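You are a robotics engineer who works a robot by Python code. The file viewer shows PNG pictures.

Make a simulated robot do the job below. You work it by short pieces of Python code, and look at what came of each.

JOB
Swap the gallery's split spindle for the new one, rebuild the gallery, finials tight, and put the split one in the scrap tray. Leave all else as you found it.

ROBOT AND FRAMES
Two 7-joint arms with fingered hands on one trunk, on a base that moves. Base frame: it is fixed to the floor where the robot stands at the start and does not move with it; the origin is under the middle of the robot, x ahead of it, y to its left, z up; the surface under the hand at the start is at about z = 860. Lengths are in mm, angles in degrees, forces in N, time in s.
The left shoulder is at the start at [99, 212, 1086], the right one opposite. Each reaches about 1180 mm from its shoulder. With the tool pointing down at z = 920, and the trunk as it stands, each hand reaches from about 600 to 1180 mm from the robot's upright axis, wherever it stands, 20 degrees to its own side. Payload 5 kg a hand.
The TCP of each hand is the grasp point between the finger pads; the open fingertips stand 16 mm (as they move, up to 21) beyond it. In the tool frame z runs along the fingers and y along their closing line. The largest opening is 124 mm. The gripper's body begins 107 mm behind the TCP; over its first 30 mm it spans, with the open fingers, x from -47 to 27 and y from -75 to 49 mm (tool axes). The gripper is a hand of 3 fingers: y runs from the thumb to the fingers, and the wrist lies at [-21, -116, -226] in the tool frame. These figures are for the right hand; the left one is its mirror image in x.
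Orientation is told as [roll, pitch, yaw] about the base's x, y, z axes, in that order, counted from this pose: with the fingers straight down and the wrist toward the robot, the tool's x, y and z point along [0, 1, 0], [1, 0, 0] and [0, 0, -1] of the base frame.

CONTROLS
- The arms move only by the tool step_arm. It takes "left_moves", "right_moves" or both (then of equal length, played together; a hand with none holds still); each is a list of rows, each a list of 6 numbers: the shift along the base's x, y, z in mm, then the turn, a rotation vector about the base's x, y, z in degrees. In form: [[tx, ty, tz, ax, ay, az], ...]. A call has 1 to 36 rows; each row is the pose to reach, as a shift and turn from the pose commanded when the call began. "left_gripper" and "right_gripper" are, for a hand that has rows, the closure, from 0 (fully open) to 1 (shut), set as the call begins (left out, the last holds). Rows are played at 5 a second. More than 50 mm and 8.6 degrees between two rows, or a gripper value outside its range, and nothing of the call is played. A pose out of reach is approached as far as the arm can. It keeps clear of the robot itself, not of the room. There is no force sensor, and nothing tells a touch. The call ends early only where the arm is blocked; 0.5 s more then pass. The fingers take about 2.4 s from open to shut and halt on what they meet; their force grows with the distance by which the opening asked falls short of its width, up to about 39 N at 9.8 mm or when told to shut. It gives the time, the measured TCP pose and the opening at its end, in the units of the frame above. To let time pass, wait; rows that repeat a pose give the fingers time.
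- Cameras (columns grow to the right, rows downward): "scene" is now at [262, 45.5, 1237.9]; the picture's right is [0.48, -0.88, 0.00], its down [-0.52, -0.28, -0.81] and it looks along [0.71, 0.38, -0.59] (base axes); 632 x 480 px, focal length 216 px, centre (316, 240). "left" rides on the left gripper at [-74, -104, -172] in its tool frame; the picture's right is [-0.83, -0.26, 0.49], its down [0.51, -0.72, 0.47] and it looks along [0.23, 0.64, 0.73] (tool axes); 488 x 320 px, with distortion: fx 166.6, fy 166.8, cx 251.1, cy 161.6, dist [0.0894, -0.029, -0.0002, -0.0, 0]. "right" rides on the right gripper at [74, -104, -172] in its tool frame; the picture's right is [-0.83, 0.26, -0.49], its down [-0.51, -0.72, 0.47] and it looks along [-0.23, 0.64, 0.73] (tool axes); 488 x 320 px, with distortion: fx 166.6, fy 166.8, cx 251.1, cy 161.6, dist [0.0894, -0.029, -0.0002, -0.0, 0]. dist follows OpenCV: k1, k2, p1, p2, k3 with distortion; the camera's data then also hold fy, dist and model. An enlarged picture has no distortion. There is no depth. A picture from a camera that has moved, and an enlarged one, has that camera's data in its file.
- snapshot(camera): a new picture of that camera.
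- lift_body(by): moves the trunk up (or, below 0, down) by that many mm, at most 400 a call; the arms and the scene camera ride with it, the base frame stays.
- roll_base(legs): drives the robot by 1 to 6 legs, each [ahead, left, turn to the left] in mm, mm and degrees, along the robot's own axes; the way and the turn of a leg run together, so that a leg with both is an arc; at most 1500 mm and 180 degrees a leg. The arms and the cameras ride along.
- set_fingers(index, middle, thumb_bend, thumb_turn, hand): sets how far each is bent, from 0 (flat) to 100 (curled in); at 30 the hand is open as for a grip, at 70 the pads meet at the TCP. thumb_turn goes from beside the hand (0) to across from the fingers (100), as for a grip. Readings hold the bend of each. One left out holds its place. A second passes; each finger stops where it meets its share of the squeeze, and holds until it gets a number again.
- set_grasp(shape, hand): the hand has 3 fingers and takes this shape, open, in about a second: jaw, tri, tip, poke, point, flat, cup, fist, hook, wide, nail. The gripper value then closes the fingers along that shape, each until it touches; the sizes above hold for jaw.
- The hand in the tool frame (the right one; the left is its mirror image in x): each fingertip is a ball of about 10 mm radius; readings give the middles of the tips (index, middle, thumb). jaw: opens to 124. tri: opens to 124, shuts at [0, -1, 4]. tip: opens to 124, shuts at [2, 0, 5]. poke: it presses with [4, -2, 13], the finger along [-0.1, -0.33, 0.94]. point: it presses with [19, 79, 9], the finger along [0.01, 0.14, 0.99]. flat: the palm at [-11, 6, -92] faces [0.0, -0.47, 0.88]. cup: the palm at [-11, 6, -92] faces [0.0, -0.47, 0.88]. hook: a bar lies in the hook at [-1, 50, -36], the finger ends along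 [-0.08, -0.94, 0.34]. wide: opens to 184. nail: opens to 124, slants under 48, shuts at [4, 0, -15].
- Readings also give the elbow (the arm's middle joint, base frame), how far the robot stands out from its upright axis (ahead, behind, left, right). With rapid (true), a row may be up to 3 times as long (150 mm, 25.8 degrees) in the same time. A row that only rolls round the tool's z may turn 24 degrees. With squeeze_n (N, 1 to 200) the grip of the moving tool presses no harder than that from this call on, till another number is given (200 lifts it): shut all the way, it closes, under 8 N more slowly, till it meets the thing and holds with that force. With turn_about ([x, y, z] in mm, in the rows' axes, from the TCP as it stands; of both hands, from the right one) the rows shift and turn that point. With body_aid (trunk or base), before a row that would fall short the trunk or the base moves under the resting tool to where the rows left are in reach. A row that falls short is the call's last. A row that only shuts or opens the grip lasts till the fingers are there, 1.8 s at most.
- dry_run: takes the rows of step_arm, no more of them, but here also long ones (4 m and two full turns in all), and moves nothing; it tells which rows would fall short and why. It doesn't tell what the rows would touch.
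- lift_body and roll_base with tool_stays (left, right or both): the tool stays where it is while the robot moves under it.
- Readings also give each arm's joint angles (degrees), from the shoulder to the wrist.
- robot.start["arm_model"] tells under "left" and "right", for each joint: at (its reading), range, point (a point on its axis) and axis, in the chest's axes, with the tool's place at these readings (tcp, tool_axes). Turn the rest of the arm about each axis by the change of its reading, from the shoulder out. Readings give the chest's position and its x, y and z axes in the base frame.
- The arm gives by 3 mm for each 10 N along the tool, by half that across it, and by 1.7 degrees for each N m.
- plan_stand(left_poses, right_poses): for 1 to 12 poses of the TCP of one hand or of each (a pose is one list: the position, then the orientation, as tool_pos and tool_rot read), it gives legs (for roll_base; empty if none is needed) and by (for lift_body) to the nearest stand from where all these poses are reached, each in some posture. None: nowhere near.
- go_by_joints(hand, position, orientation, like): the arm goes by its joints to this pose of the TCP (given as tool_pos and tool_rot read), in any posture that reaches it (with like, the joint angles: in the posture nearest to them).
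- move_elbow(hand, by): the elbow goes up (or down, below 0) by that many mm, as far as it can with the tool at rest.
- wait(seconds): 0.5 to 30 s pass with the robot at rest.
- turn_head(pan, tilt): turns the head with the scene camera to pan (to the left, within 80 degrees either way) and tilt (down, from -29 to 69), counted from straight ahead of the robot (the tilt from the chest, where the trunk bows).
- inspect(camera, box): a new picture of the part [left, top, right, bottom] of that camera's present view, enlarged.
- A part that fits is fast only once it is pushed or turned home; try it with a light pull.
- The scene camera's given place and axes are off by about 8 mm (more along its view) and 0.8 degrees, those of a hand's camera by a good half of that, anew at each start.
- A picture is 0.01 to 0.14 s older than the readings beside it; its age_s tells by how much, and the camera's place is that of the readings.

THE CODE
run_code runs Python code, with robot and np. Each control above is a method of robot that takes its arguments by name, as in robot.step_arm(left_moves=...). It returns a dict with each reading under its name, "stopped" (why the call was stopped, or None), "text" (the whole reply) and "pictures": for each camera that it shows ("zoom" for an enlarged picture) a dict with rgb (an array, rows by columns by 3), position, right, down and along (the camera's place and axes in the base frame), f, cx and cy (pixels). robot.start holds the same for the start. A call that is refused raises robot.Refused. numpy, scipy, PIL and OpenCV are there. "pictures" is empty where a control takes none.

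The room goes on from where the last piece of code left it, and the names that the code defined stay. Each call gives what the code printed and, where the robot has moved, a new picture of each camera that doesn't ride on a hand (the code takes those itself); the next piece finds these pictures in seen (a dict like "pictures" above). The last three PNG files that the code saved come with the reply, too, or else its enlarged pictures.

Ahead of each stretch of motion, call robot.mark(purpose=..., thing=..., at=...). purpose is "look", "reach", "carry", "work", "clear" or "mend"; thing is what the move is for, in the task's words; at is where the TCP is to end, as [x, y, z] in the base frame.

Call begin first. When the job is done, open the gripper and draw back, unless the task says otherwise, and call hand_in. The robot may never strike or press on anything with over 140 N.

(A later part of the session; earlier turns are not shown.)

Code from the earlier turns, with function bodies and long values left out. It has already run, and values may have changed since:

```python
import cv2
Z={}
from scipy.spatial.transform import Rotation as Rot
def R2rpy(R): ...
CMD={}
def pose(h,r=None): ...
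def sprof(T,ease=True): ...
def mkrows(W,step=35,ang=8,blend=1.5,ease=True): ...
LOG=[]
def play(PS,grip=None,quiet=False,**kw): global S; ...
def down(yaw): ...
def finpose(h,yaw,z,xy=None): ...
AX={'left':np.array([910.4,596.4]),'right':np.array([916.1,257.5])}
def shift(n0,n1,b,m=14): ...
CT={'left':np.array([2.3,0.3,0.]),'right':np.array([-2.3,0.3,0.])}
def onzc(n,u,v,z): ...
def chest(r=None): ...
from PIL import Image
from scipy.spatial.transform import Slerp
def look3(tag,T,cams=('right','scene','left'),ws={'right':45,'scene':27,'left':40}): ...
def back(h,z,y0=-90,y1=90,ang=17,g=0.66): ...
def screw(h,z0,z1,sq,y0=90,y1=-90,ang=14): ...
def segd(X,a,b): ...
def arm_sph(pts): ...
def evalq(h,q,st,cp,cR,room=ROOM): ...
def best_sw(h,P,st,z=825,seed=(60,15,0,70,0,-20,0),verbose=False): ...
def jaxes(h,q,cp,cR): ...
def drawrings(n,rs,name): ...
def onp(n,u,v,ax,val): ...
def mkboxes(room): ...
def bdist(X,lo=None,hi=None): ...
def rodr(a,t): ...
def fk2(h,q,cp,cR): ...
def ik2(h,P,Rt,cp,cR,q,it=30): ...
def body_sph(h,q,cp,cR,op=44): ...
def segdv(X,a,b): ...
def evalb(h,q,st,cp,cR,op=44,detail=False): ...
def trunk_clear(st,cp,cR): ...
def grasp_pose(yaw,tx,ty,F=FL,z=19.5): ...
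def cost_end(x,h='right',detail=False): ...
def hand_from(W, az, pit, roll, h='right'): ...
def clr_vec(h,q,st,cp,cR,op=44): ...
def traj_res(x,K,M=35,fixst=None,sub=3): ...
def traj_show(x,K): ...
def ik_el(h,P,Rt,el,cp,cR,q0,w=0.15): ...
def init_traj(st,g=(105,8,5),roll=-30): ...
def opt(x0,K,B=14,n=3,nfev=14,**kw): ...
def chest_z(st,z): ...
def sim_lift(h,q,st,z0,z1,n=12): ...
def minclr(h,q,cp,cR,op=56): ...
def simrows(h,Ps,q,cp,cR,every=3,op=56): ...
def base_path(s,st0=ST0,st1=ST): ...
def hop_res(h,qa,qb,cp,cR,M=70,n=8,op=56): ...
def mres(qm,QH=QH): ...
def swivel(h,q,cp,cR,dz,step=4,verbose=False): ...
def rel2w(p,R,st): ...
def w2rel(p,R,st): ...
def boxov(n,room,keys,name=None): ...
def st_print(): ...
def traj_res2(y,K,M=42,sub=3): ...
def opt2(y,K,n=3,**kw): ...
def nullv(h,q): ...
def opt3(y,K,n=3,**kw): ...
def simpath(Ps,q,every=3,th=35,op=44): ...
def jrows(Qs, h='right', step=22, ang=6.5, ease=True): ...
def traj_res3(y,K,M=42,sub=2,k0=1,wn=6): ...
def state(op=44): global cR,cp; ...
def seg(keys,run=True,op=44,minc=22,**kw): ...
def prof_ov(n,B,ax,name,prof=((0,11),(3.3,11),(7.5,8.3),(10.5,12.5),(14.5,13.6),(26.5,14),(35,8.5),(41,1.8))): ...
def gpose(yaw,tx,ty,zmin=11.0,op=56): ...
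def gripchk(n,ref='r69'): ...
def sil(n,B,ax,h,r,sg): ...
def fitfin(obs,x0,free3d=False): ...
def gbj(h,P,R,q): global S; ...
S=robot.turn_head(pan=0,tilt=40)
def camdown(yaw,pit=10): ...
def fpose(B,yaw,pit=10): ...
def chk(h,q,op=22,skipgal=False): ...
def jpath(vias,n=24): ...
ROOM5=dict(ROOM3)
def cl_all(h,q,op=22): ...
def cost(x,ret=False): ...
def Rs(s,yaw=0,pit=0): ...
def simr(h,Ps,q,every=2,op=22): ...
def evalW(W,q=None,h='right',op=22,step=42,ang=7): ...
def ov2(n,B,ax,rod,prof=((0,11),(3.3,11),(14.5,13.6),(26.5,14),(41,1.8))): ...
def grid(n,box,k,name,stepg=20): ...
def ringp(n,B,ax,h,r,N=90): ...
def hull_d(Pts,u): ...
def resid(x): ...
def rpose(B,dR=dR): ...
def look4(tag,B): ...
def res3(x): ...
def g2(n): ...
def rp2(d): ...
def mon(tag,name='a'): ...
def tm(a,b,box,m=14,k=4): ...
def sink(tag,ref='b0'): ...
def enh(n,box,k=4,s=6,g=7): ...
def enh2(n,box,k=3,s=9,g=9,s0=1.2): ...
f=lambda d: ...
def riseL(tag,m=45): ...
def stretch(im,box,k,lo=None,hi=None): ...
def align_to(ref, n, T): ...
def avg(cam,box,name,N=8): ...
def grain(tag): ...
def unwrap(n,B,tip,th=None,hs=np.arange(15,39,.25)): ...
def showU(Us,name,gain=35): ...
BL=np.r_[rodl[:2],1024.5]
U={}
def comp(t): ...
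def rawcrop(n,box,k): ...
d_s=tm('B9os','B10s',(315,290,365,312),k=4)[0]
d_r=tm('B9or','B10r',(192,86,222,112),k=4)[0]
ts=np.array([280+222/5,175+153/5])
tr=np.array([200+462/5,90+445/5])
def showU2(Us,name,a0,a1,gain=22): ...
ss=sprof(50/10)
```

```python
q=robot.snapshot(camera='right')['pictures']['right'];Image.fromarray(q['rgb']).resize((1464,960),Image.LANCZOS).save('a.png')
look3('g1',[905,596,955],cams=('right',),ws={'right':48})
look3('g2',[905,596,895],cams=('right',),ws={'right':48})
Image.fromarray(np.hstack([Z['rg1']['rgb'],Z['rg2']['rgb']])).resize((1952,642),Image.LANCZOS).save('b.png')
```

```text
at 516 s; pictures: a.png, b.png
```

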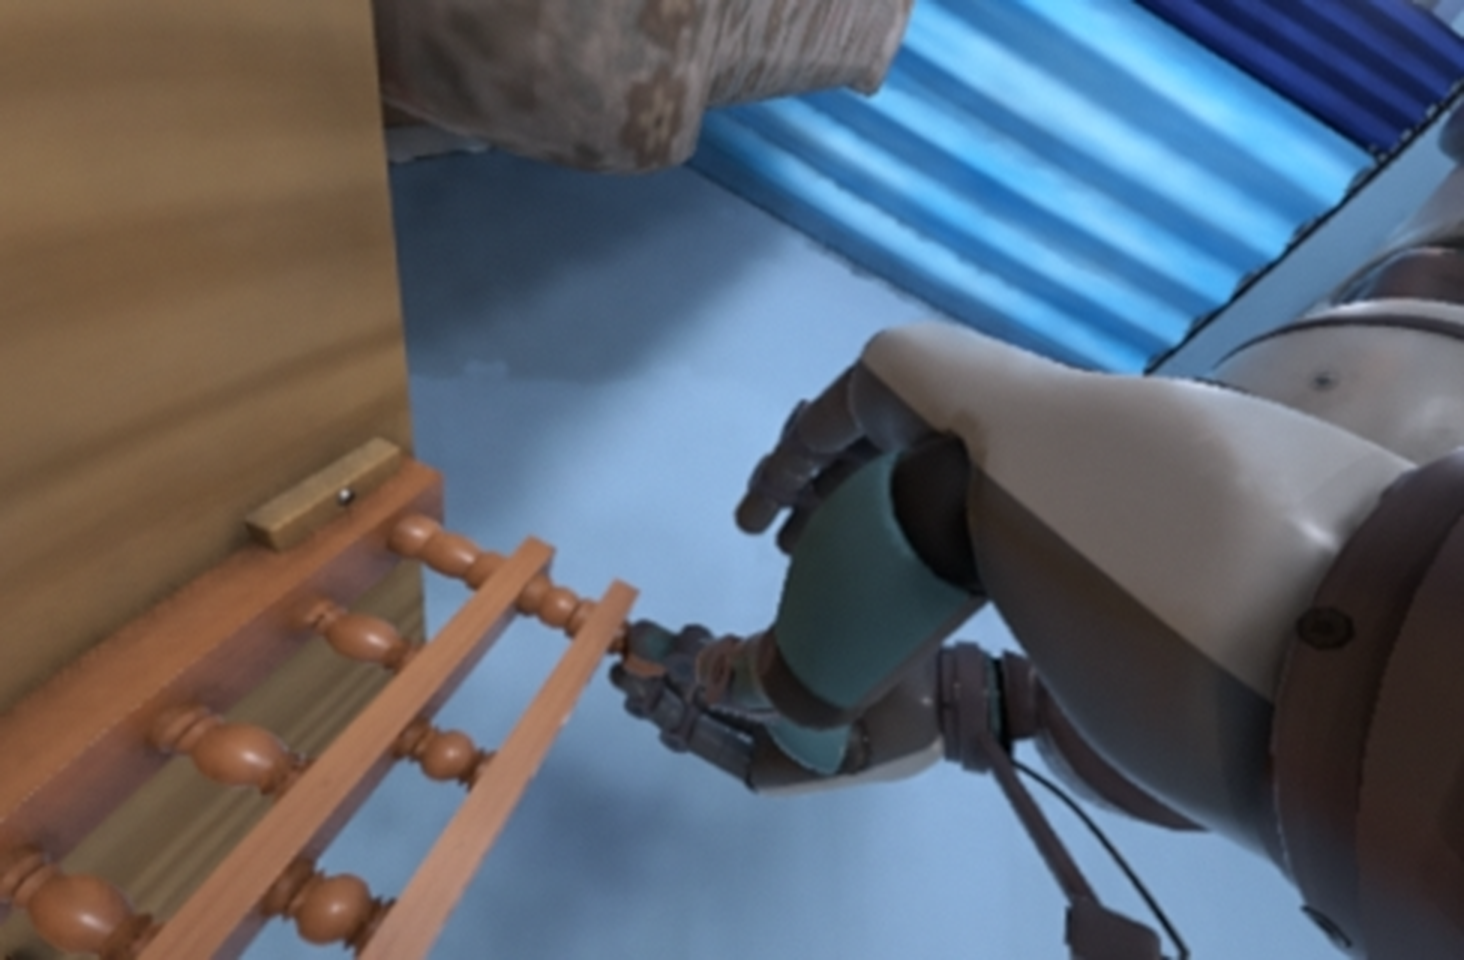

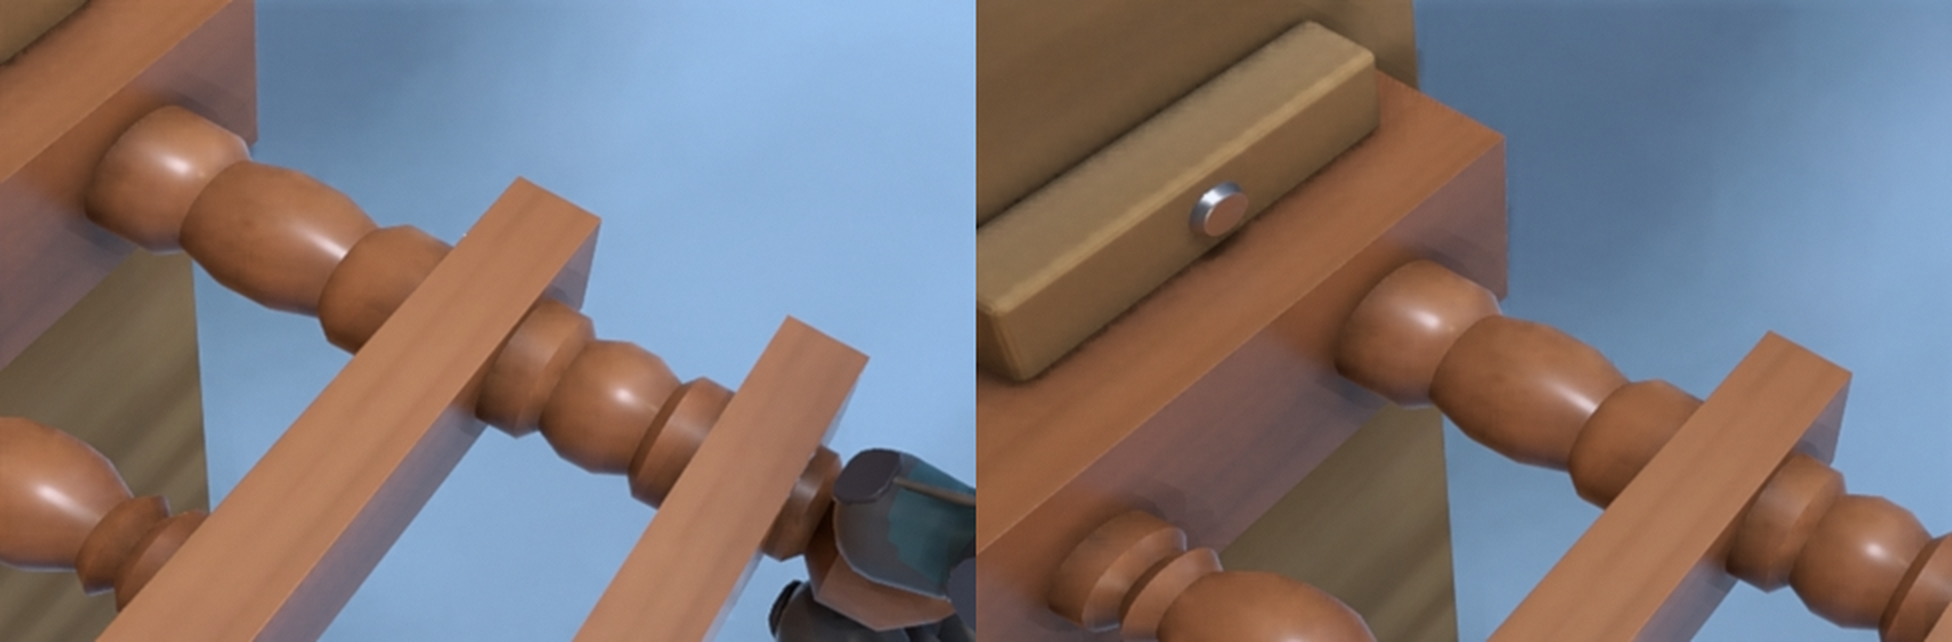

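```python
for k in('s3L','s4L','s4L2','s5aL','s2','S0','s1L','s0L','s7L','s53L','b0L','b8L','b9oL'):
    if k in Z: print(k,Z[k]['rgb'].shape,round(Z[k]['f']),Z[k]['position'],round(Z[k]['cx']),round(Z[k]['cy']))
def crop_at(n,c,k=3,w=(-30,190,-135,175)):
    x,y=c;return cv2.resize(Z[n]['rgb'][y+w[2]:y+w[3],x+w[0]:x+w[1]].astype(np.uint8),None,fx=k,fy=k,interpolation=cv2.INTER_CUBIC)
ims=[]
for n in('s5aL','b8L','b9oL'):
    d=shift('s5aL',n,(225,302,290,350),45)[0];c=np.round(np.array([234,297])+d).astype(int);ims.append(crop_at(n,c,w=(-30,190,-135,160)));print(d)
Image.fromarray(np.hstack(ims)).save('a.png')
```

```text
s3L (480, 632, 3) 1299 [ 331.1  328.1 1441.8] 667 390
s4L (480, 632, 3) 1299 [ 331.3  327.6 1441.7] 667 390
s4L2 (480, 632, 3) 2734 [ 331.2  327.5 1441.8] 1314 568
s5aL (480, 632, 3) 1960 [ 331.2  327.5 1441.8] 1045 417
s2 (480, 632, 3) 720 [ 330.5  328.1 1443.2] 419 306
S0 (480, 632, 3) 216 [ 262.    45.5 1237.9] 316 240
s1L (480, 632, 3) 1299 [ 329.6  328.1 1445.3] 565 240
s0L (480, 632, 3) 1299 [ 262.    45.5 1237.9] 442 630
s7L (480, 632, 3) 1960 [ 331.3  327.7 1442. ] 1045 417
s53L (480, 632, 3) 1960 [ 322.6  327.7 1458.8] 1045 417
b0L (480, 632, 3) 1960 [ 320.7  331.5 1458.4] 1045 417
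b8L (480, 632, 3) 1960 [ 319.8  331.7 1460.1] 1045 417
b9oL (480, 632, 3) 1960 [ 319.4  331.  1460.4] 1045 417
[0. 0.]
[37.38 16.  ]
[36.25 17.25]
at 516 s; pictures: a.png
```

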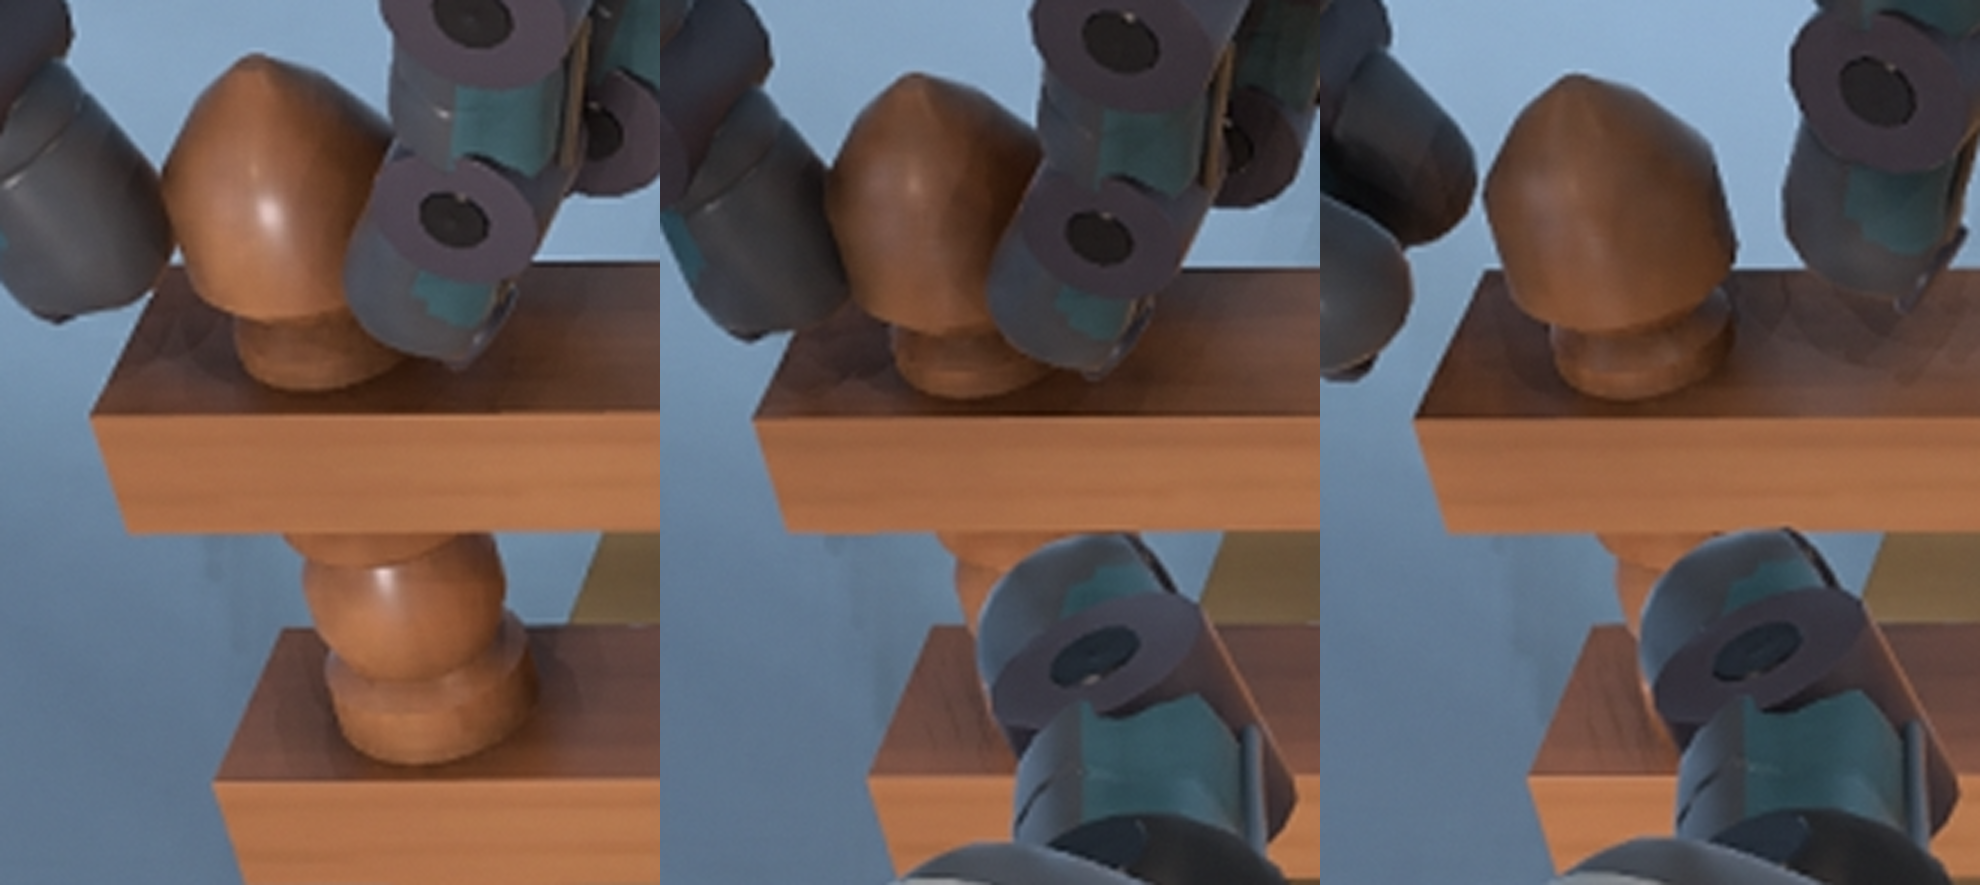

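```python
ss=sprof(90/10)
play({'left':[finpose('left',0-90*s_,1048.5,AX['left']) for s_ in ss]})
mon('b12');comp('b12');grain('B12')
Image.fromarray(np.hstack([stretch(x,(160,160,310,310),4) for x in(Z['B10l']['rgb'],Z['B11l']['rgb'],Z['B12l']['rgb'])])).save('c.png')
```

```text
t518.6 left [ 909.5  597.6 1047.9] [0.2, -0.3, -89.3] err [ 1.1  0.8 -0.6] [-0.3 -0.2  0.7] open 14.7 [[-8.2, 17.9, 5.5], [16.3, 13.2, 3.4], [-11.0, -16.9, 1.5]] q [-58.3, 132.9, 69.7, 75.0, 136.5, -65.7, -74.9]
b12 rail [-0.43  0.  ] rail-sp [-0.48  0.33] [-0.51  0.34] fin-sp vs b8 [-0.19 -0.03] 1.0 sp-mid [-0.08  0.09] 0.97
at 519 s; pictures: scene, a.png, c.png
```

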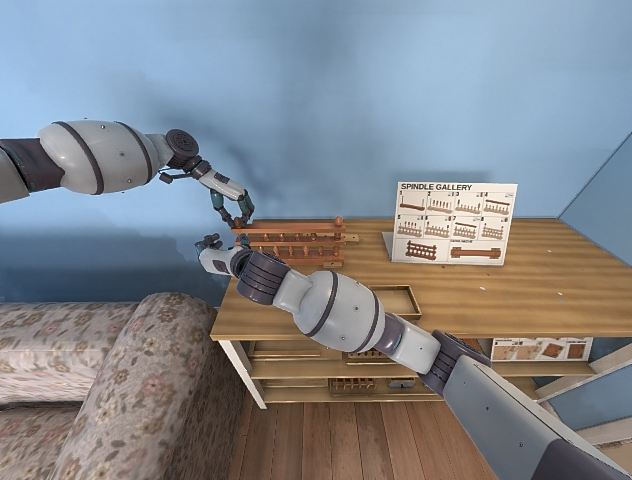

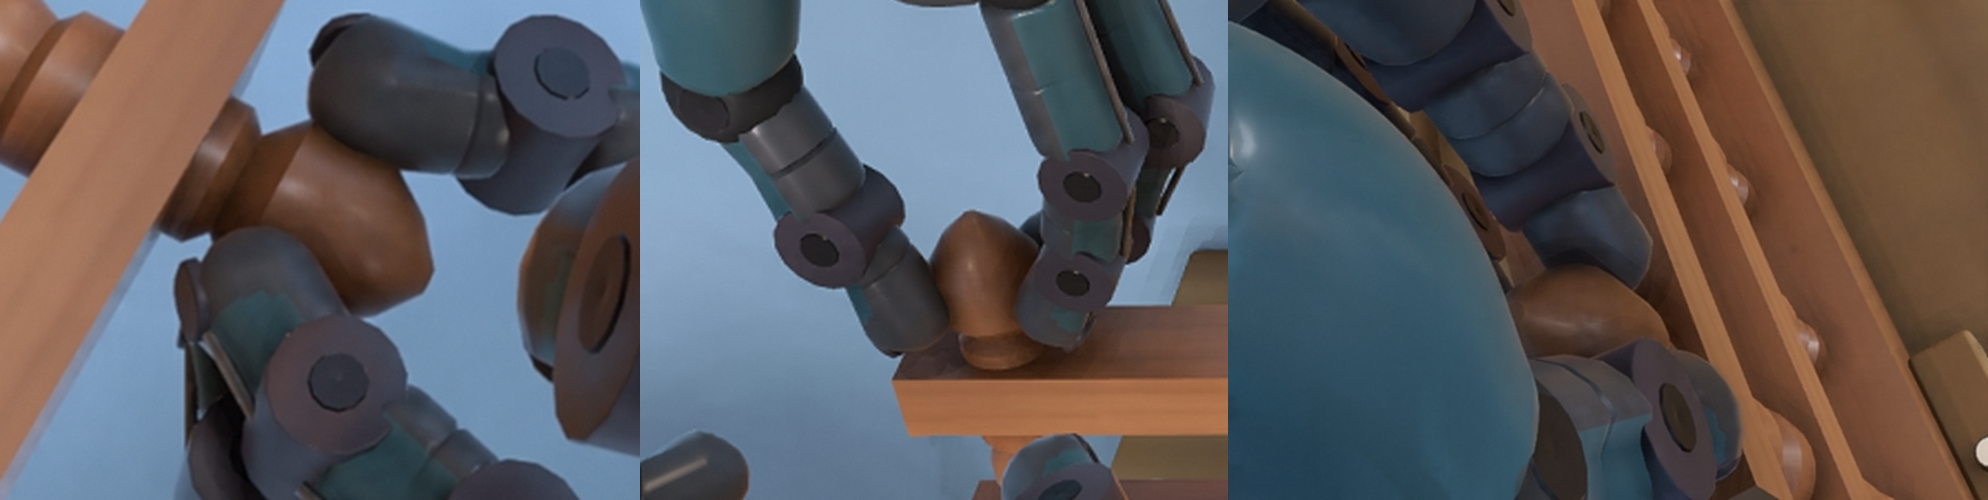

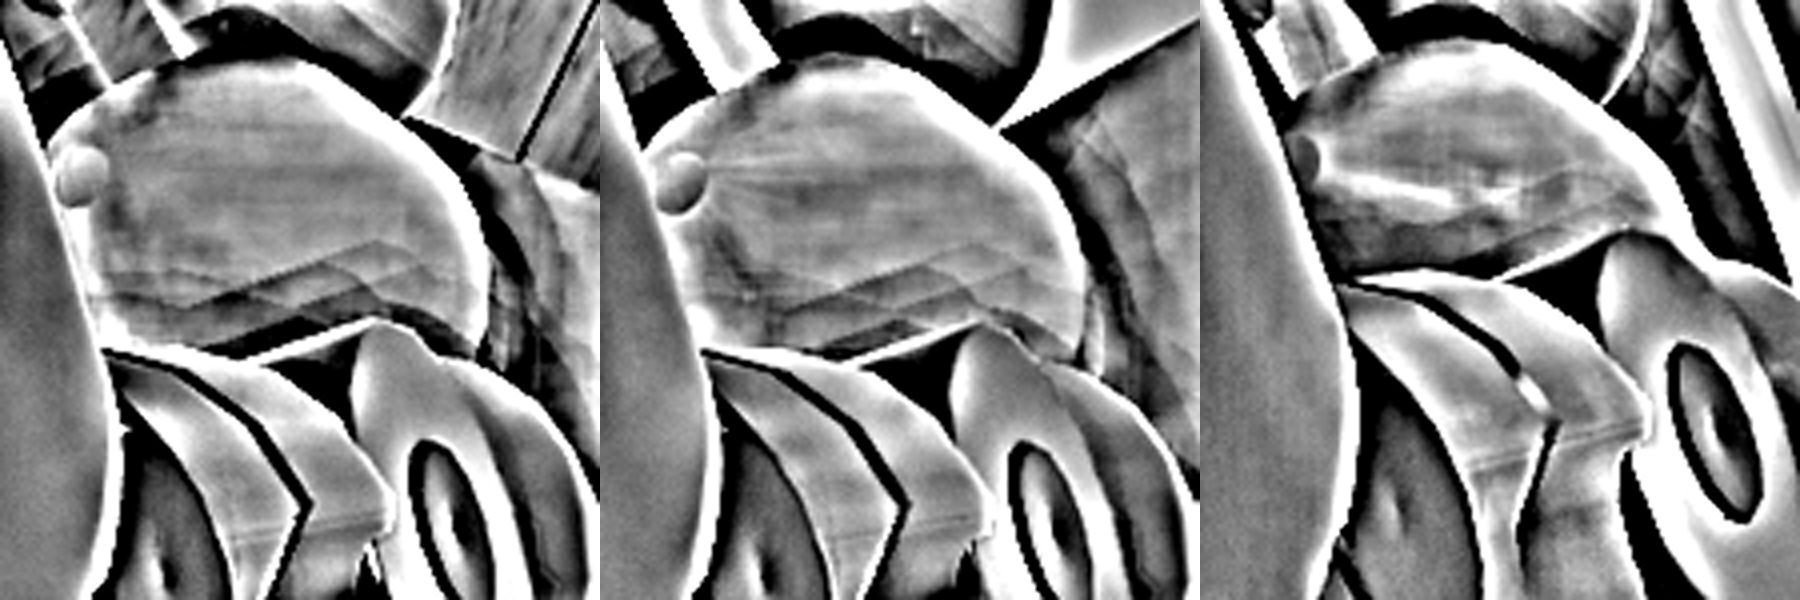

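```python
CT['left']=np.array([0.8,0.6,0.])
back('left',1048.6,y0=-90,y1=-45,ang=14)
grain('B12o')
screw('left',1048.6,1048.5,39,y0=-45,y1=-90,ang=9)
mon('b13');comp('b13');grain('B13')
Image.fromarray(np.hstack([stretch(x,(160,160,310,310),4) for x in(Z['B12l']['rgb'],Z['B12ol']['rgb'],Z['B13l']['rgb'])])).save('c.png')
Image.fromarray(np.hstack([stretch(x,(280,175,400,320),5) for x in(Z['B12s']['rgb'],Z['B12os']['rgb'],Z['B13s']['rgb'])])).save('b.png')
```

```text
t524.3 left [ 911.   597.6 1046.9] [0.2, -0.3, -89.5] err [ 1.6  0.8 -1.6] [-0.3 -0.2  0.5] open 15.7 [[-5.8, 21.3, 5.4], [17.1, 11.3, 3.4], [-11.2, -16.9, 2.1]] q [-58.8, 133.1, 70.1, 74.5, 136.3, -66.0, -75.2]
b13 rail [-0.44  0.39] rail-sp [-0.44  0.31] [-0.49  0.29] fin-sp vs b8 [-0.1  -0.03] 1.0 sp-mid [-0.09  0.  ] 0.99
at 524 s; pictures: scene, a.png, c.png, b.png
```

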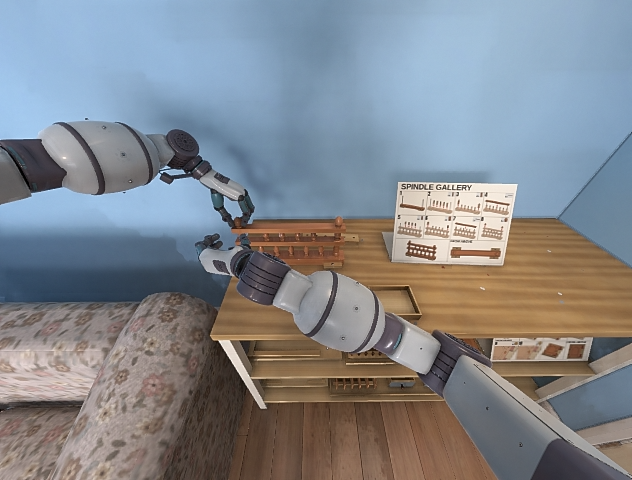

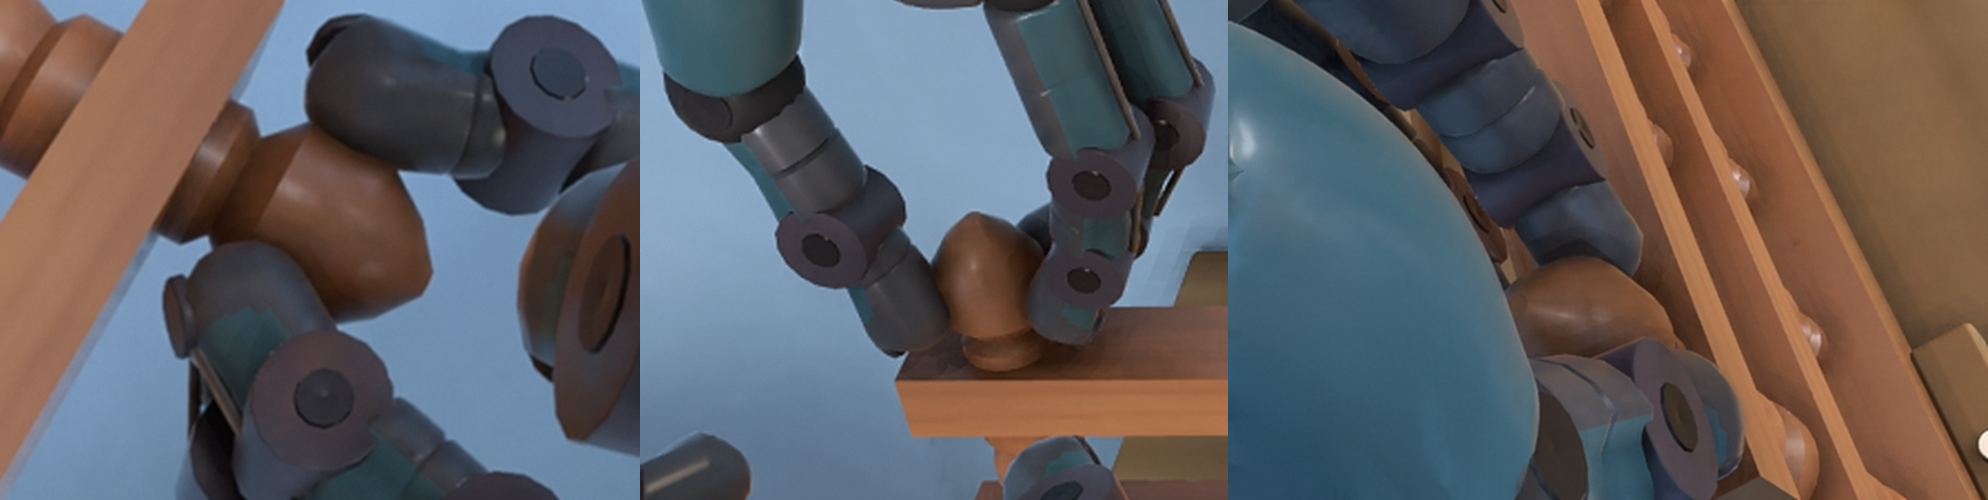

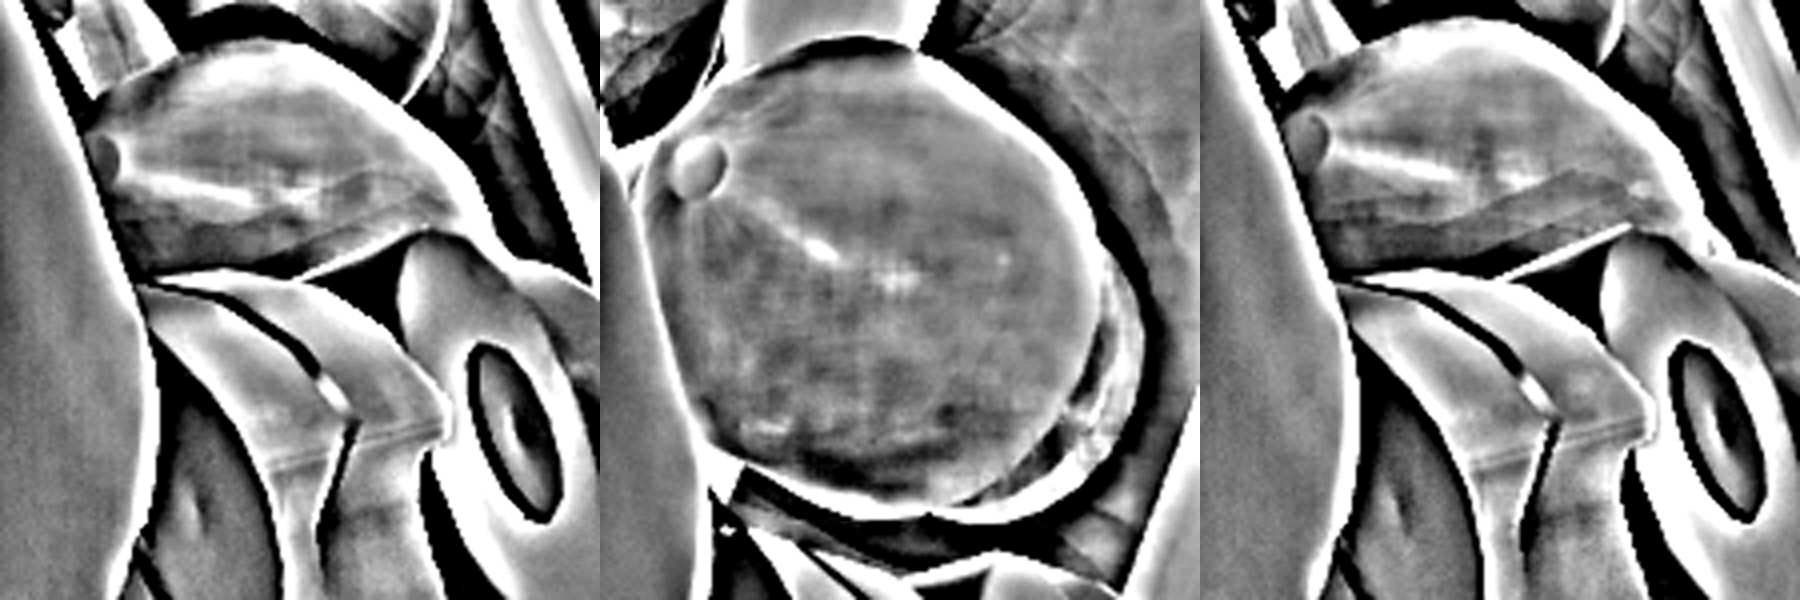

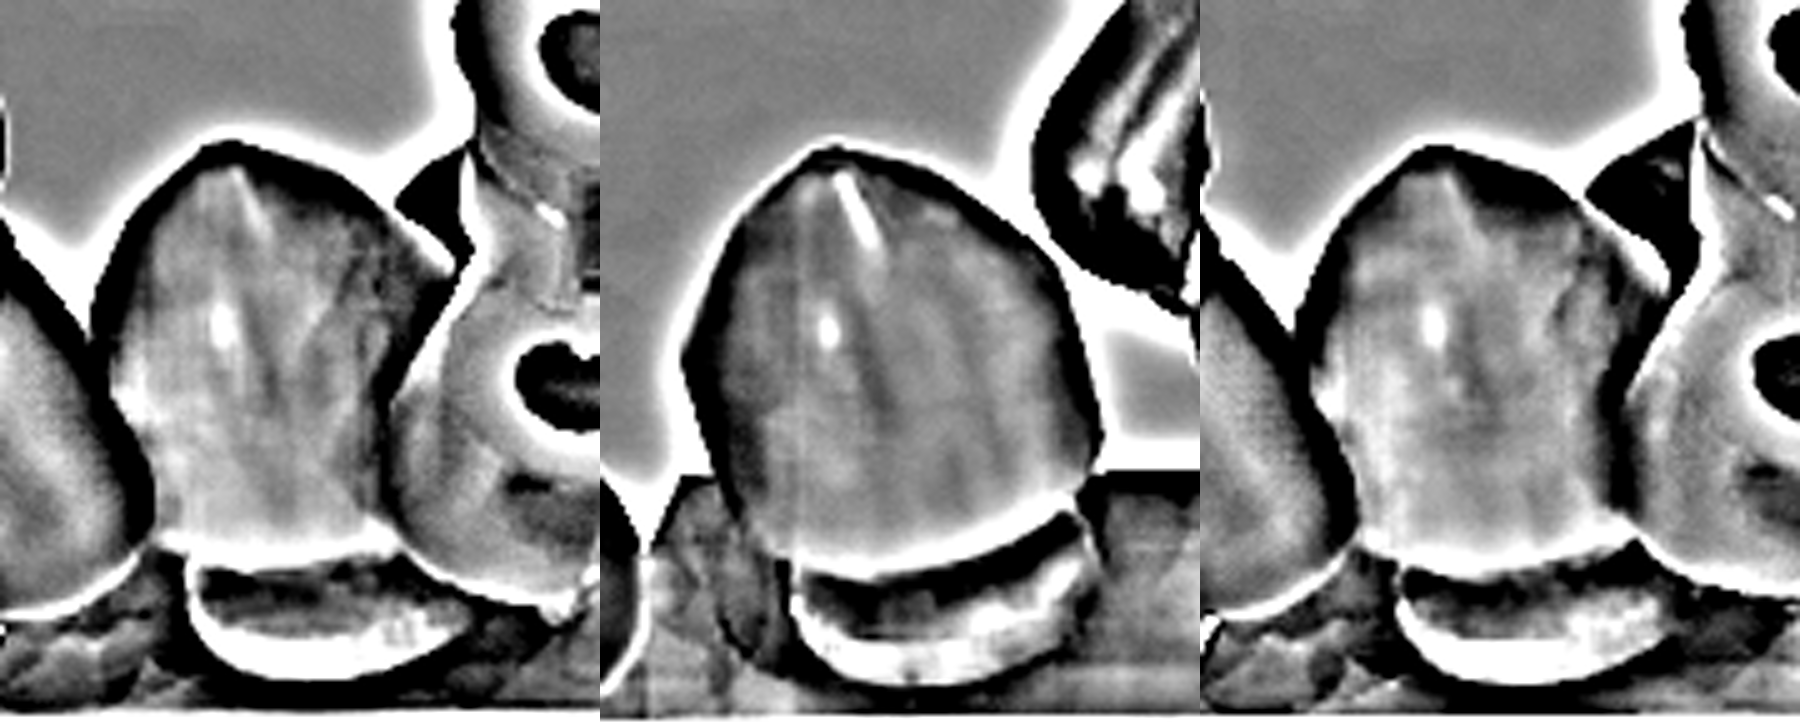

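```python
cp,cR=chest();ql=np.array(S['left_joint angles']);qr=np.array(S['right_joint angles'])
ROOM5['lfin']=([895,581,1024],[925,611,1067]);BN,BLO,BHI=mkboxes(ROOM5);FLR=BN.index('floor')
AXR=np.array([915.6,256.9])
for c,r in LOG:
    if r['time_s'] in(224.8,228.6,301.3,314.5): print(r['time_s'],r['right_tool_rot'],r['right_joint angles'],r['right_elbow'])
W=[finpose('left',-90,1075,AX['left']),finpose('left',-75,1112,AX['left']-[0,25]),finpose('left',30,1112,AXR+[0,25]),finpose('left',45,1085,AXR),finpose('left',45,1048.6,AXR)]
Ps=mkrows({'left':W},step=35,ang=8)['left'];print(len(Ps));qq=simr('left',Ps,ql,every=3,op=48)
n1,X1,r1,_=body_sph('right',qr,cp,cR,49)
for y in range(45,-151,-15):
    qq,e=ik2('left',*finpose('left',y,1050,AXR),cp,cR,qq);n2,X2,r2,pts=body_sph('left',qq,cp,cR,42)
    D=np.linalg.norm(X1[:,None]-X2[None],axis=2)-r1[:,None]-r2[None];i,j=np.unravel_index(D.argmin(),D.shape);print(y,qq.round(),round(e,1),round(D.min()),n1[i],n2[j],pts[3].round(),pts[5].round())
```

```text
224.8 [-0.3, -0.1, 89.6] [115.6, 35.3, -98.6, 78.6, 124.6, -60.8, -56.4] [584.2, -132.7, 1319.4]
228.6 [0.2, 0.1, -90.5] [129.2, 12.3, -119.3, 76.8, 93.2, -101.5, 147.8] [634.4, 43.7, 1413.0]
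301.3 [0.1, -0.2, 0.0] [123.1, 35.5, -107.3, 102.1, 59.7, -64.6, 76.8] [577.5, -134.9, 1365.6]
314.5 [0.8, -0.3, -89.8] [125.7, 13.6, -115.2, 76.4, 88.4, -103.9, 147.4] [638.3, 34.5, 1393.9]
21
2 [-53 132  68  81 134 -60 -60] 0.0 [ 909  576 1098] el [ 509  879 1378] ((17, 'thb', 'lfin'), (356, 'elb'), 749)
5 [-44 134  58  91 122 -42 -26] 0.0 [ 910  519 1112] el [ 503  869 1428] ((43, 'thb', 'lfin'), (345, 'elb'), 694)
8 [-31 146  41  99 104 -27  23] 0.0 [ 912  455 1112] el [ 517  793 1524] ((71, 'idx', 'gal'), (305, 'elb'), 653)
11 [-43 147  61 101  73 -52  67] 0.0 [ 913  391 1112] el [ 559  782 1459] ((71, 'idx', 'gal'), (304, 'elb'), 639)
14 [-54 147  76 104  62 -71  90] 44.6 [ 914  328 1112] el [ 582  778 1394] ((74, 'mid', 'gal'), (312, 'elb'), 621)
17 [-54 147  75 106  63 -71 112] 60.0 [ 916  272 1098] el [ 582  778 1393] ((57, 'mid', 'gal'), (312, 'elb'), 609)
20 [-54 147  71 108  63 -70 123] 60.0 [ 916  256 1049] el [ 582  779 1391] ((21, 'mid', 'gal'), (310, 'bulb2'), 600)
45 [-54. 147.  71. 108.  63. -70. 123.] 60.0 105 heel bulb1 [ 582.  779. 1391.] [ 753.  382. 1292.]
30 [-54. 147.  70. 108.  59. -65. 112.] 60.0 100 heel bulb1 [ 582.  779. 1391.] [ 752.  383. 1285.]
15 [-54. 147.  70. 108.  57. -59. 100.] 60.0 97 heel bulb1 [ 583.  779. 1390.] [ 755.  387. 1279.]
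0 [-54. 147.  69. 107.  57. -53.  88.] 60.0 97 heel bulb1 [ 583.  779. 1390.] [ 763.  391. 1275.]
-15 [-54. 147.  68. 105.  59. -45.  73.] 60.0 100 heel bulb1 [ 583.  779. 1389.] [ 775.  398. 1272.]
-30 [-54. 147.  68. 103.  66. -38.  55.] 60.0 105 palm2 bulb1 [ 583.  780. 1389.] [ 791.  407. 1270.]
-45 [-54. 147.  67. 100.  79. -32.  32.] 56.6 110 palm2 bulb1 [ 583.  780. 1389.] [ 809.  418. 1269.]
-60 [-54. 147.  67.  97.  97. -28.   3.] 58.7 112 wr+ cam [ 583.  780. 1388.] [ 827.  430. 1270.]
-75 [-54. 147.  66.  95. 116. -29. -26.] 60.0 109 wr+ cam [ 583.  780. 1388.] [ 843.  441. 1271.]
-90 [-54. 147.  66.  93. 130. -34. -51.] 60.0 109 heel cam [ 583.  780. 1388.] [ 855.  450. 1274.]
-105 [-54. 147.  66.  91. 138. -39. -69.] 60.0 109 palm2 cam [ 583.  780. 1388.] [ 864.  456. 1278.]
-120 [-54. 147.  67.  90. 141. -46. -84.] 60.0 107 thbM cam [ 583.  780. 1389.] [ 869.  459. 1283.]
-135 [-54. 147.  68.  90. 141. -52. -97.] 60.0 106 thbI cam [ 583.  780. 1389.] [ 871.  458. 1289.]
-150 [ -54.  147.   69.   90.  139.  -58. -108.] 60.0 111 thbI cam [ 583.  779. 1390.] [ 870.  455. 1297.]
at 524 s; pictures: none, as the robot has not moved
```

```python
CT['right']=np.array([-1.6,0.5,0.]);AX['right']=AXR.copy()
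def strokesim(qq,y0=90,y1=-90,pr=True):
    worst=0
    for y in np.arange(y0,y1-1,-15):
        qq,e=ik2('right',*finpose('right',y,1048.6,AXR),cp,cR,qq);worst=max(worst,e)
        if pr and y%45==0: print('   ',y,qq.round(),round(e,1),fk2('right',qq,cp,cR)[2][3].round())
    return worst
for y0 in(90,45):
    Hh=finpose('right',y0,1100,AXR)
    qt,e=ik2('right',*Hh,cp,cR,[115.6,35.3,-98.6,78.6,124.6,-60.8,-56.4] if y0==90 else [119,38,-102,95,90,-50,10],it=100);print('target',qt.round(),e)
    Q=[qr+(qt-qr)*s for s in sprof(20)]
    Ps=[fk2('right',q,cp,cR)[:2] for q in Q]
    for q in Q[1::3]:
        P,R,pts,_=fk2('right',q,cp,cR);print('  J',q.round(),P.round(),pts[3].round(),chk('right',q,49))
    qq=simr('right',Ps,qr,every=5,op=49)
    for zz in(1085,1065,1048.6): qq,e=ik2('right',*finpose('right',y0,zz,AXR),cp,cR,qq)
    print(strokesim(qq,y0))
```

```text
target [118.  35. -98.  78. 126. -64. -56.] 0.00283664627060097
  J [ 67.  15. -65. 115.  12. -52. -48.] [ 791.  577. 1044.] [520.  26. 978.] ((66, 'elb', 'top'), (173, 'elb'), 555)
  J [ 75.  18. -70. 109.  29. -54. -49.] [812. 555. 985.] [ 555.    2. 1030.] ((49, 'thb', 'gal'), (215, 'elb'), 591)
  J [ 83.  22. -75. 104.  47. -56. -50.] [833. 508. 946.] [ 581.  -23. 1086.] ((26, 'thb', 'gal'), (251, 'elb'), 626)
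  J [ 91.  25. -80.  98.  65. -58. -52.] [855. 448. 935.] [ 598.  -47. 1145.] ((6, 'thb', 'gal'), (279, 'elb'), 660)
  J [ 99.  28. -85.  92.  83. -60. -53.] [874. 384. 951.] [ 605.  -71. 1205.] ((-11, 'thb', 'gal'), (300, 'elb'), 692)
  J [107.  31. -90.  86. 101. -61. -54.] [891. 326. 995.] [ 602.  -95. 1263.] ((-27, 'mid', 'gal'), (315, 'elb'), 722)
  J [115.  34. -96.  80. 119. -63. -55.] [ 907.  275. 1064.] [ 591. -118. 1319.] ((-10, 'thb', 'rfin'), (324, 'elb'), 750)
4 [ 72  17 -66 109  29 -56 -53] 0.0 [812 555 985] el [ 543   11 1010] ((49, 'thb', 'gal'), (200, 'elb'), 591)
9 [ 78  21 -65 100  54 -66 -58] 0.0 [848 469 935] el [ 566  -17 1057] ((12, 'thb', 'gal'), (236, 'elb'), 649)
14 [ 83  24 -60  90  72 -79 -56] 0.0 [879 364 963] el [ 579  -44 1098] ((-16, 'thb', 'gal'), (263, 'elb'), 702)
19 [ 88  27 -51  80  88 -88 -49] 0.0 [ 907  275 1064] el [ 587  -72 1146] ((-10, 'thb', 'rfin'), (288, 'elb'), 750)
21 [ 90  28 -48  78  91 -90 -47] 0.0 [ 914  256 1100] el [ 589  -79 1159] ((22, 'idx', 'rfin'), (294, 'elb'), 761)
    90 [ 86.  28. -49.  78.  90. -87. -49.] 0.0 [ 578.  -81. 1134.]
    45 [ 83.  34. -51.  95.  65. -75.   3.] 0.0 [ 547. -127. 1122.]
    0 [ 83.  31. -55. 102.  38. -91.  52.] 0.0 [ 560. -100. 1115.]
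    -45 [ 102.   27.  -80.   95.   46. -108.  104.] 0.0 [ 613.  -64. 1230.]
    -90 [ 117.   17. -101.   77.   78. -113.  147.] 0.0 [ 642.   15. 1335.]
0.045914763898371964
target [ 121.   41. -100.   95.   91.  -49.   10.] 0.005323749006784164
  J [ 67.  16. -65. 116.   9. -51. -44.] [ 788.  577. 1056.] [521.  23. 980.] ((67, 'elb', 'top'), (175, 'elb'), 548)
  J [ 75.  20. -70. 113.  22. -51. -35.] [ 803.  559. 1020.] [ 556.   -8. 1036.] ((60, 'thb', 'gal'), (221, 'fa2'), 569)
  J [ 84.  24. -76. 110.  35. -51. -27.] [824. 519. 995.] [ 580.  -39. 1096.] ((41, 'mid', 'gal'), (259, 'fa2'), 589)
  J [ 92.  28. -81. 106.  47. -50. -19.] [847. 465. 987.] [ 593.  -70. 1158.] ((11, 'mid', 'gal'), (290, 'fa2'), 609)
  J [101.  32. -87. 103.  60. -50. -10.] [870. 403. 998.] [ 594. -100. 1220.] ((-19, 'mid', 'gal'), (313, 'elb'), 629)
  J [109.  36. -92. 100.  73. -50.  -2.] [ 891.  341. 1028.] [ 584. -130. 1280.] ((-15, 'idx', 'gal'), (328, 'elb'), 648)
  J [117.  40. -98.  97.  85. -49.   7.] [ 908.  281. 1076.] [ 564. -158. 1334.] ((4, 'thb', 'rfin'), (338, 'elb'), 666)
4 [ 67  16 -61 113  23 -54 -46] 0.0 [ 803  559 1020] el [522  18 983] ((60, 'thb', 'gal'), (180, 'elb'), 569)
9 [ 70  19 -56 107  39 -64 -40] 0.0 [840 484 988] el [ 534   -6 1006] ((21, 'mid', 'gal'), (204, 'elb'), 603)
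14 [ 72  22 -47 102  49 -77 -27] 0.0 [ 878  382 1006] el [ 544  -31 1031] ((-28, 'mid', 'gal'), (228, 'elb'), 635)
19 [ 76  24 -36  97  55 -88  -8] 0.0 [ 908  281 1076] el [ 555  -56 1065] ((4, 'thb', 'rfin'), (255, 'elb'), 666)
21 [ 77  25 -33  95  57 -90  -2] 0.0 [ 914  258 1100] el [ 558  -63 1075] ((21, 'idx', 'rfin'), (261, 'elb'), 674)
    45 [ 73.  25. -34.  95.  55. -86.  -4.] 0.0 [ 540.  -67. 1049.]
    0 [ 72.  22. -38. 102.  26. -99.  40.] 0.0 [ 545.  -35. 1034.]
    -45 [ 104.   27.  -83.   95.   48. -106.  105.] 0.0 [ 614.  -66. 1246.]
    -90 [ 118.   17. -104.   77.   80. -112.  147.] 0.0 [ 641.   18. 1346.]
0.040678727993391416
at 524 s; pictures: none, as the robot has not moved
```

```python
Pc,Rc_=CMD['right'];Hh=finpose('right',90,1092,AXR);sl=Slerp([0,1],Rot.from_matrix([Rc_,Hh[1]]))
WRr=[(np.array([790,480,1100.]),sl(.25).as_matrix()),(np.array([865,320,1118.]),sl(.75).as_matrix()),(Hh[0]+[-4,4,16],sl(.97).as_matrix()),Hh]
Pl,Rl=CMD['left']
WLl=[(Pl+[0,0,45],Rl),(np.array([880,610,1140.]),down(-75)),(np.array([790,660,1165.]),down(-40))]
PS=mkrows({'right':WRr,'left':WLl},step=32,ang=7)
PS['left']=[CMD['left']]+PS['left'];PS['right']=[CMD['right']]+PS['right']
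print(len(PS['right']));qq=simr('right',PS['right'],qr,every=2,op=49);qll=simr('left',PS['left'],ql,every=3,op=55)
for zz in(1075,1060,1048.6): qq,e=ik2('right',*finpose('right',90,zz,AXR),cp,cR,qq)
print(strokesim(qq,90))
avg('scene',[312,194,365,247],'R0s')
Image.fromarray(np.hstack([Z['R0s']['rgb'].clip(0,255).astype(np.uint8),Z['s53R']['rgb']])).save('a.png')
```

```text
15
1 [ 64  15 -62 119   7 -54 -47] 0.0 [ 783  564 1075] el [506  28 963] ((64, 'elb', 'top'), (161, 'elb'), 531)
3 [ 68  19 -57 122  22 -62 -45] 0.0 [ 788  510 1091] el [524  -7 994] ((78, 'elb', 'top'), (195, 'bulb2'), 510)
5 [ 72  23 -51 121  39 -68 -43] 0.0 [ 803  454 1102] el [ 538  -41 1029] ((95, 'thb', 'gal'), (226, 'bulb2'), 518)
7 [ 76  26 -46 115  55 -73 -43] 0.0 [ 827  401 1109] el [ 549  -64 1060] ((85, 'thb', 'gal'), (255, 'elb'), 557)
9 [ 79  27 -43 106  69 -80 -43] 0.0 [ 852  348 1114] el [ 559  -76 1087] ((63, 'thb', 'rfin'), (271, 'elb'), 612)
11 [ 83  27 -41  94  79 -87 -45] 0.0 [ 882  299 1114] el [ 571  -76 1112] ((35, 'thb', 'rfin'), (280, 'elb'), 682)
13 [ 86  25 -41  80  85 -93 -47] 0.0 [ 911  260 1102] el [ 586  -63 1133] ((24, 'thb', 'rfin'), (281, 'elb'), 752)
14 [ 86  25 -41  78  86 -94 -47] 0.0 [ 914  256 1092] el [ 587  -60 1131] ((16, 'idx', 'rfin'), (280, 'elb'), 761)
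2 [-57 133  70  75 136 -68 -74] 0.0 [ 909  597 1075] el [ 520  871 1358] ((12, 'mid', 'lfin'), (354, 'elb'), 774)
5 [-50 128  68  83 134 -63 -61] 0.0 [ 888  607 1123] el [ 483  901 1385] ((42, 'mid', 'lfin'), (366, 'elb'), 738)
8 [-43 121  64  94 127 -56 -42] 0.0 [ 855  624 1147] el [ 430  937 1401] ((66, 'mid', 'lfin'), (384, 'elb'), 683)
11 [-36 115  58 104 115 -51 -22] 0.0 [ 818  645 1157] el [ 376  966 1406] ((86, 'mid', 'lfin'), (393, 'bulb2'), 627)
14 [-30 110  55 110 105 -51  -5] 0.0 [ 790  660 1165] el [ 338  983 1402] ((110, 'mid', 'lfin'), (362, 'cam'), 586)
    90 [ 83.  25. -42.  78.  85. -92. -49.] 0.0 [ 577.  -62. 1110.]
    45 [ 78.  31. -43.  95.  61. -80.   0.] 0.0 [ 544. -102. 1087.]
    0 [ 78.  27. -47. 102.  33. -95.  47.] 0.0 [ 554.  -74. 1076.]
    -45 [ 100.   27.  -77.   95.   44. -109.  102.] 0.0 [ 611.  -62. 1216.]
    -90 [ 117.   17. -102.   77.   78. -113.  147.] 0.0 [ 642.   15. 1335.]
0.042527388666415505
at 524 s; pictures: a.png
```

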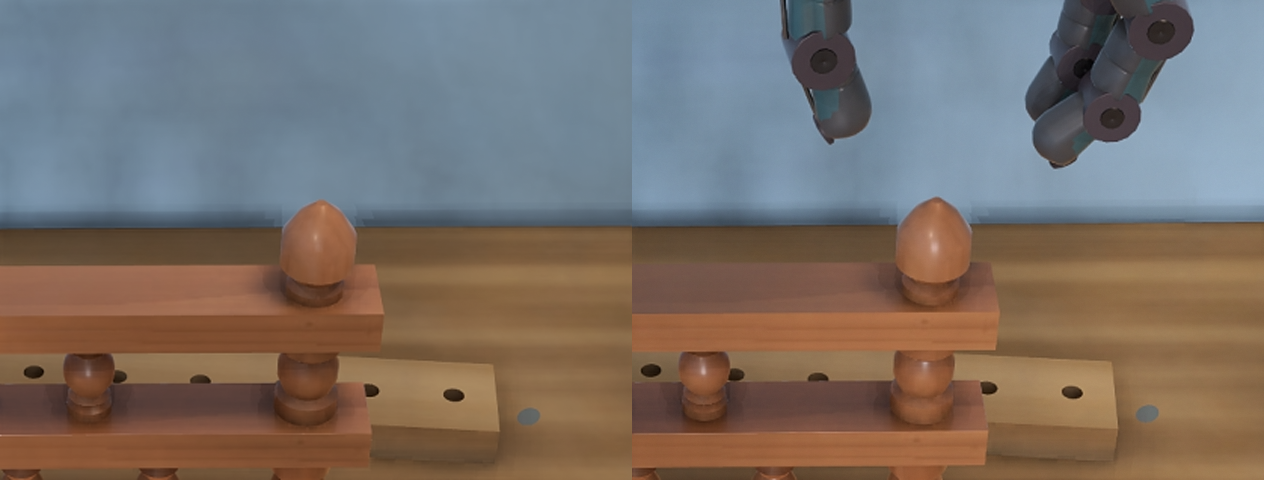

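```python
robot.mark(purpose='reach',thing='right finial, to check it is tight',at=[float(v) for v in finpose('right',90,1048.6,AXR)[0]])
play(PS,grip={'left':0.6,'right':0.64})
print(S['right_elbow'])
look3('h1',np.r_[AXR,1050],cams=('right',),ws={'right':45})
Image.fromarray(ov2('rh1',np.r_[AXR,1024.5],(0,0,1),None)).save('a.png')
```

```text
t528.9 right [ 914.5  256.9 1092.2] [0.3, -0.2, 90.1] err [0.5 0.5 0.2] [0.2 0.3 0.1] open 45.4 [[7.9, 31.5, 5.3], [-16.1, 31.8, 5.5], [-0.6, -32.6, 3.5]] q [85.8, 24.5, -40.7, 77.4, 85.4, -94.5, -47.6]
t528.9 left [ 791.   660.7 1164.4] [0.1, -0.4, -39.7] err [ 1.   0.7 -0.6] [-0.18 -0.37  0.3 ] open 50.9 [[-8.2, 35.0, 5.7], [16.5, 34.4, 5.1], [-0.2, -36.4, 3.2]] q [-31.2, 109.8, 56.7, 110.0, 104.9, -50.8, -4.9]
[588.1, -55.3, 1131.3]
at 529 s; pictures: scene, a.png
```

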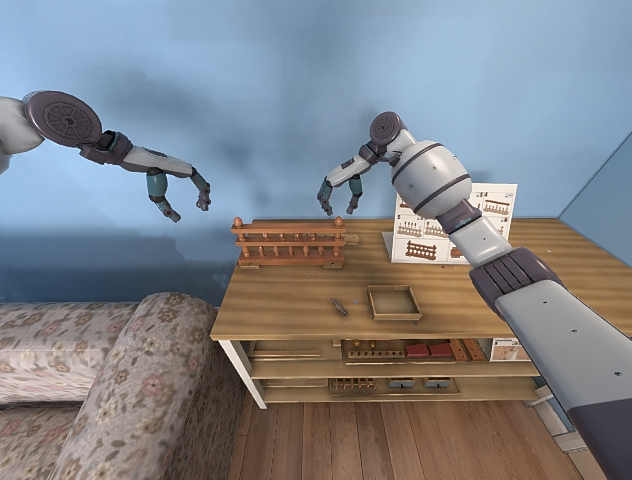

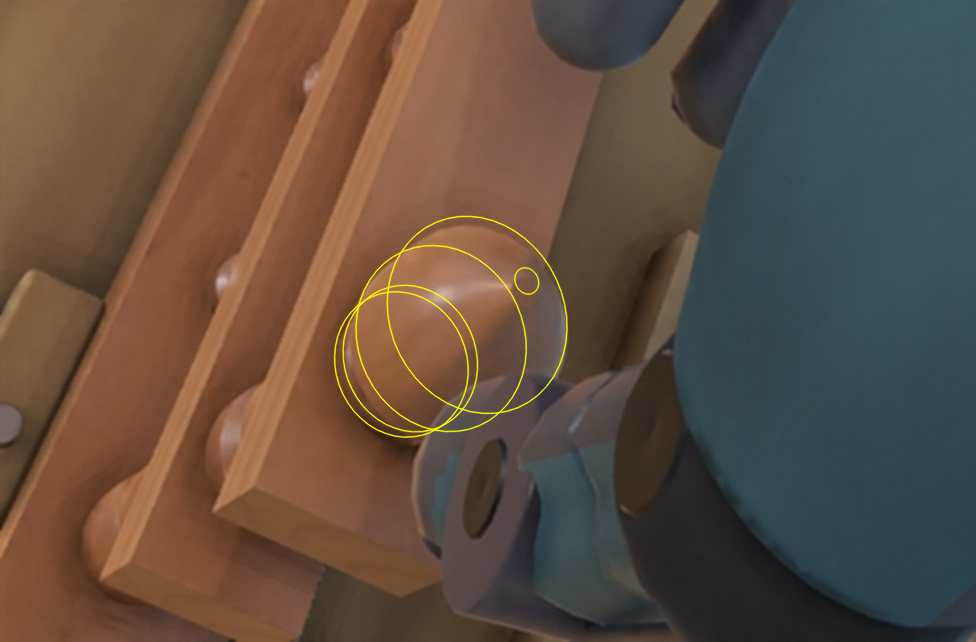

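```python
grid('rh1',(330,200,590,450),3,'a')
print(onzc('rh1',527,289,1065.5))
```

```text
[ 916.08  255.83 1065.5 ]
at 529 s; pictures: a.png
```

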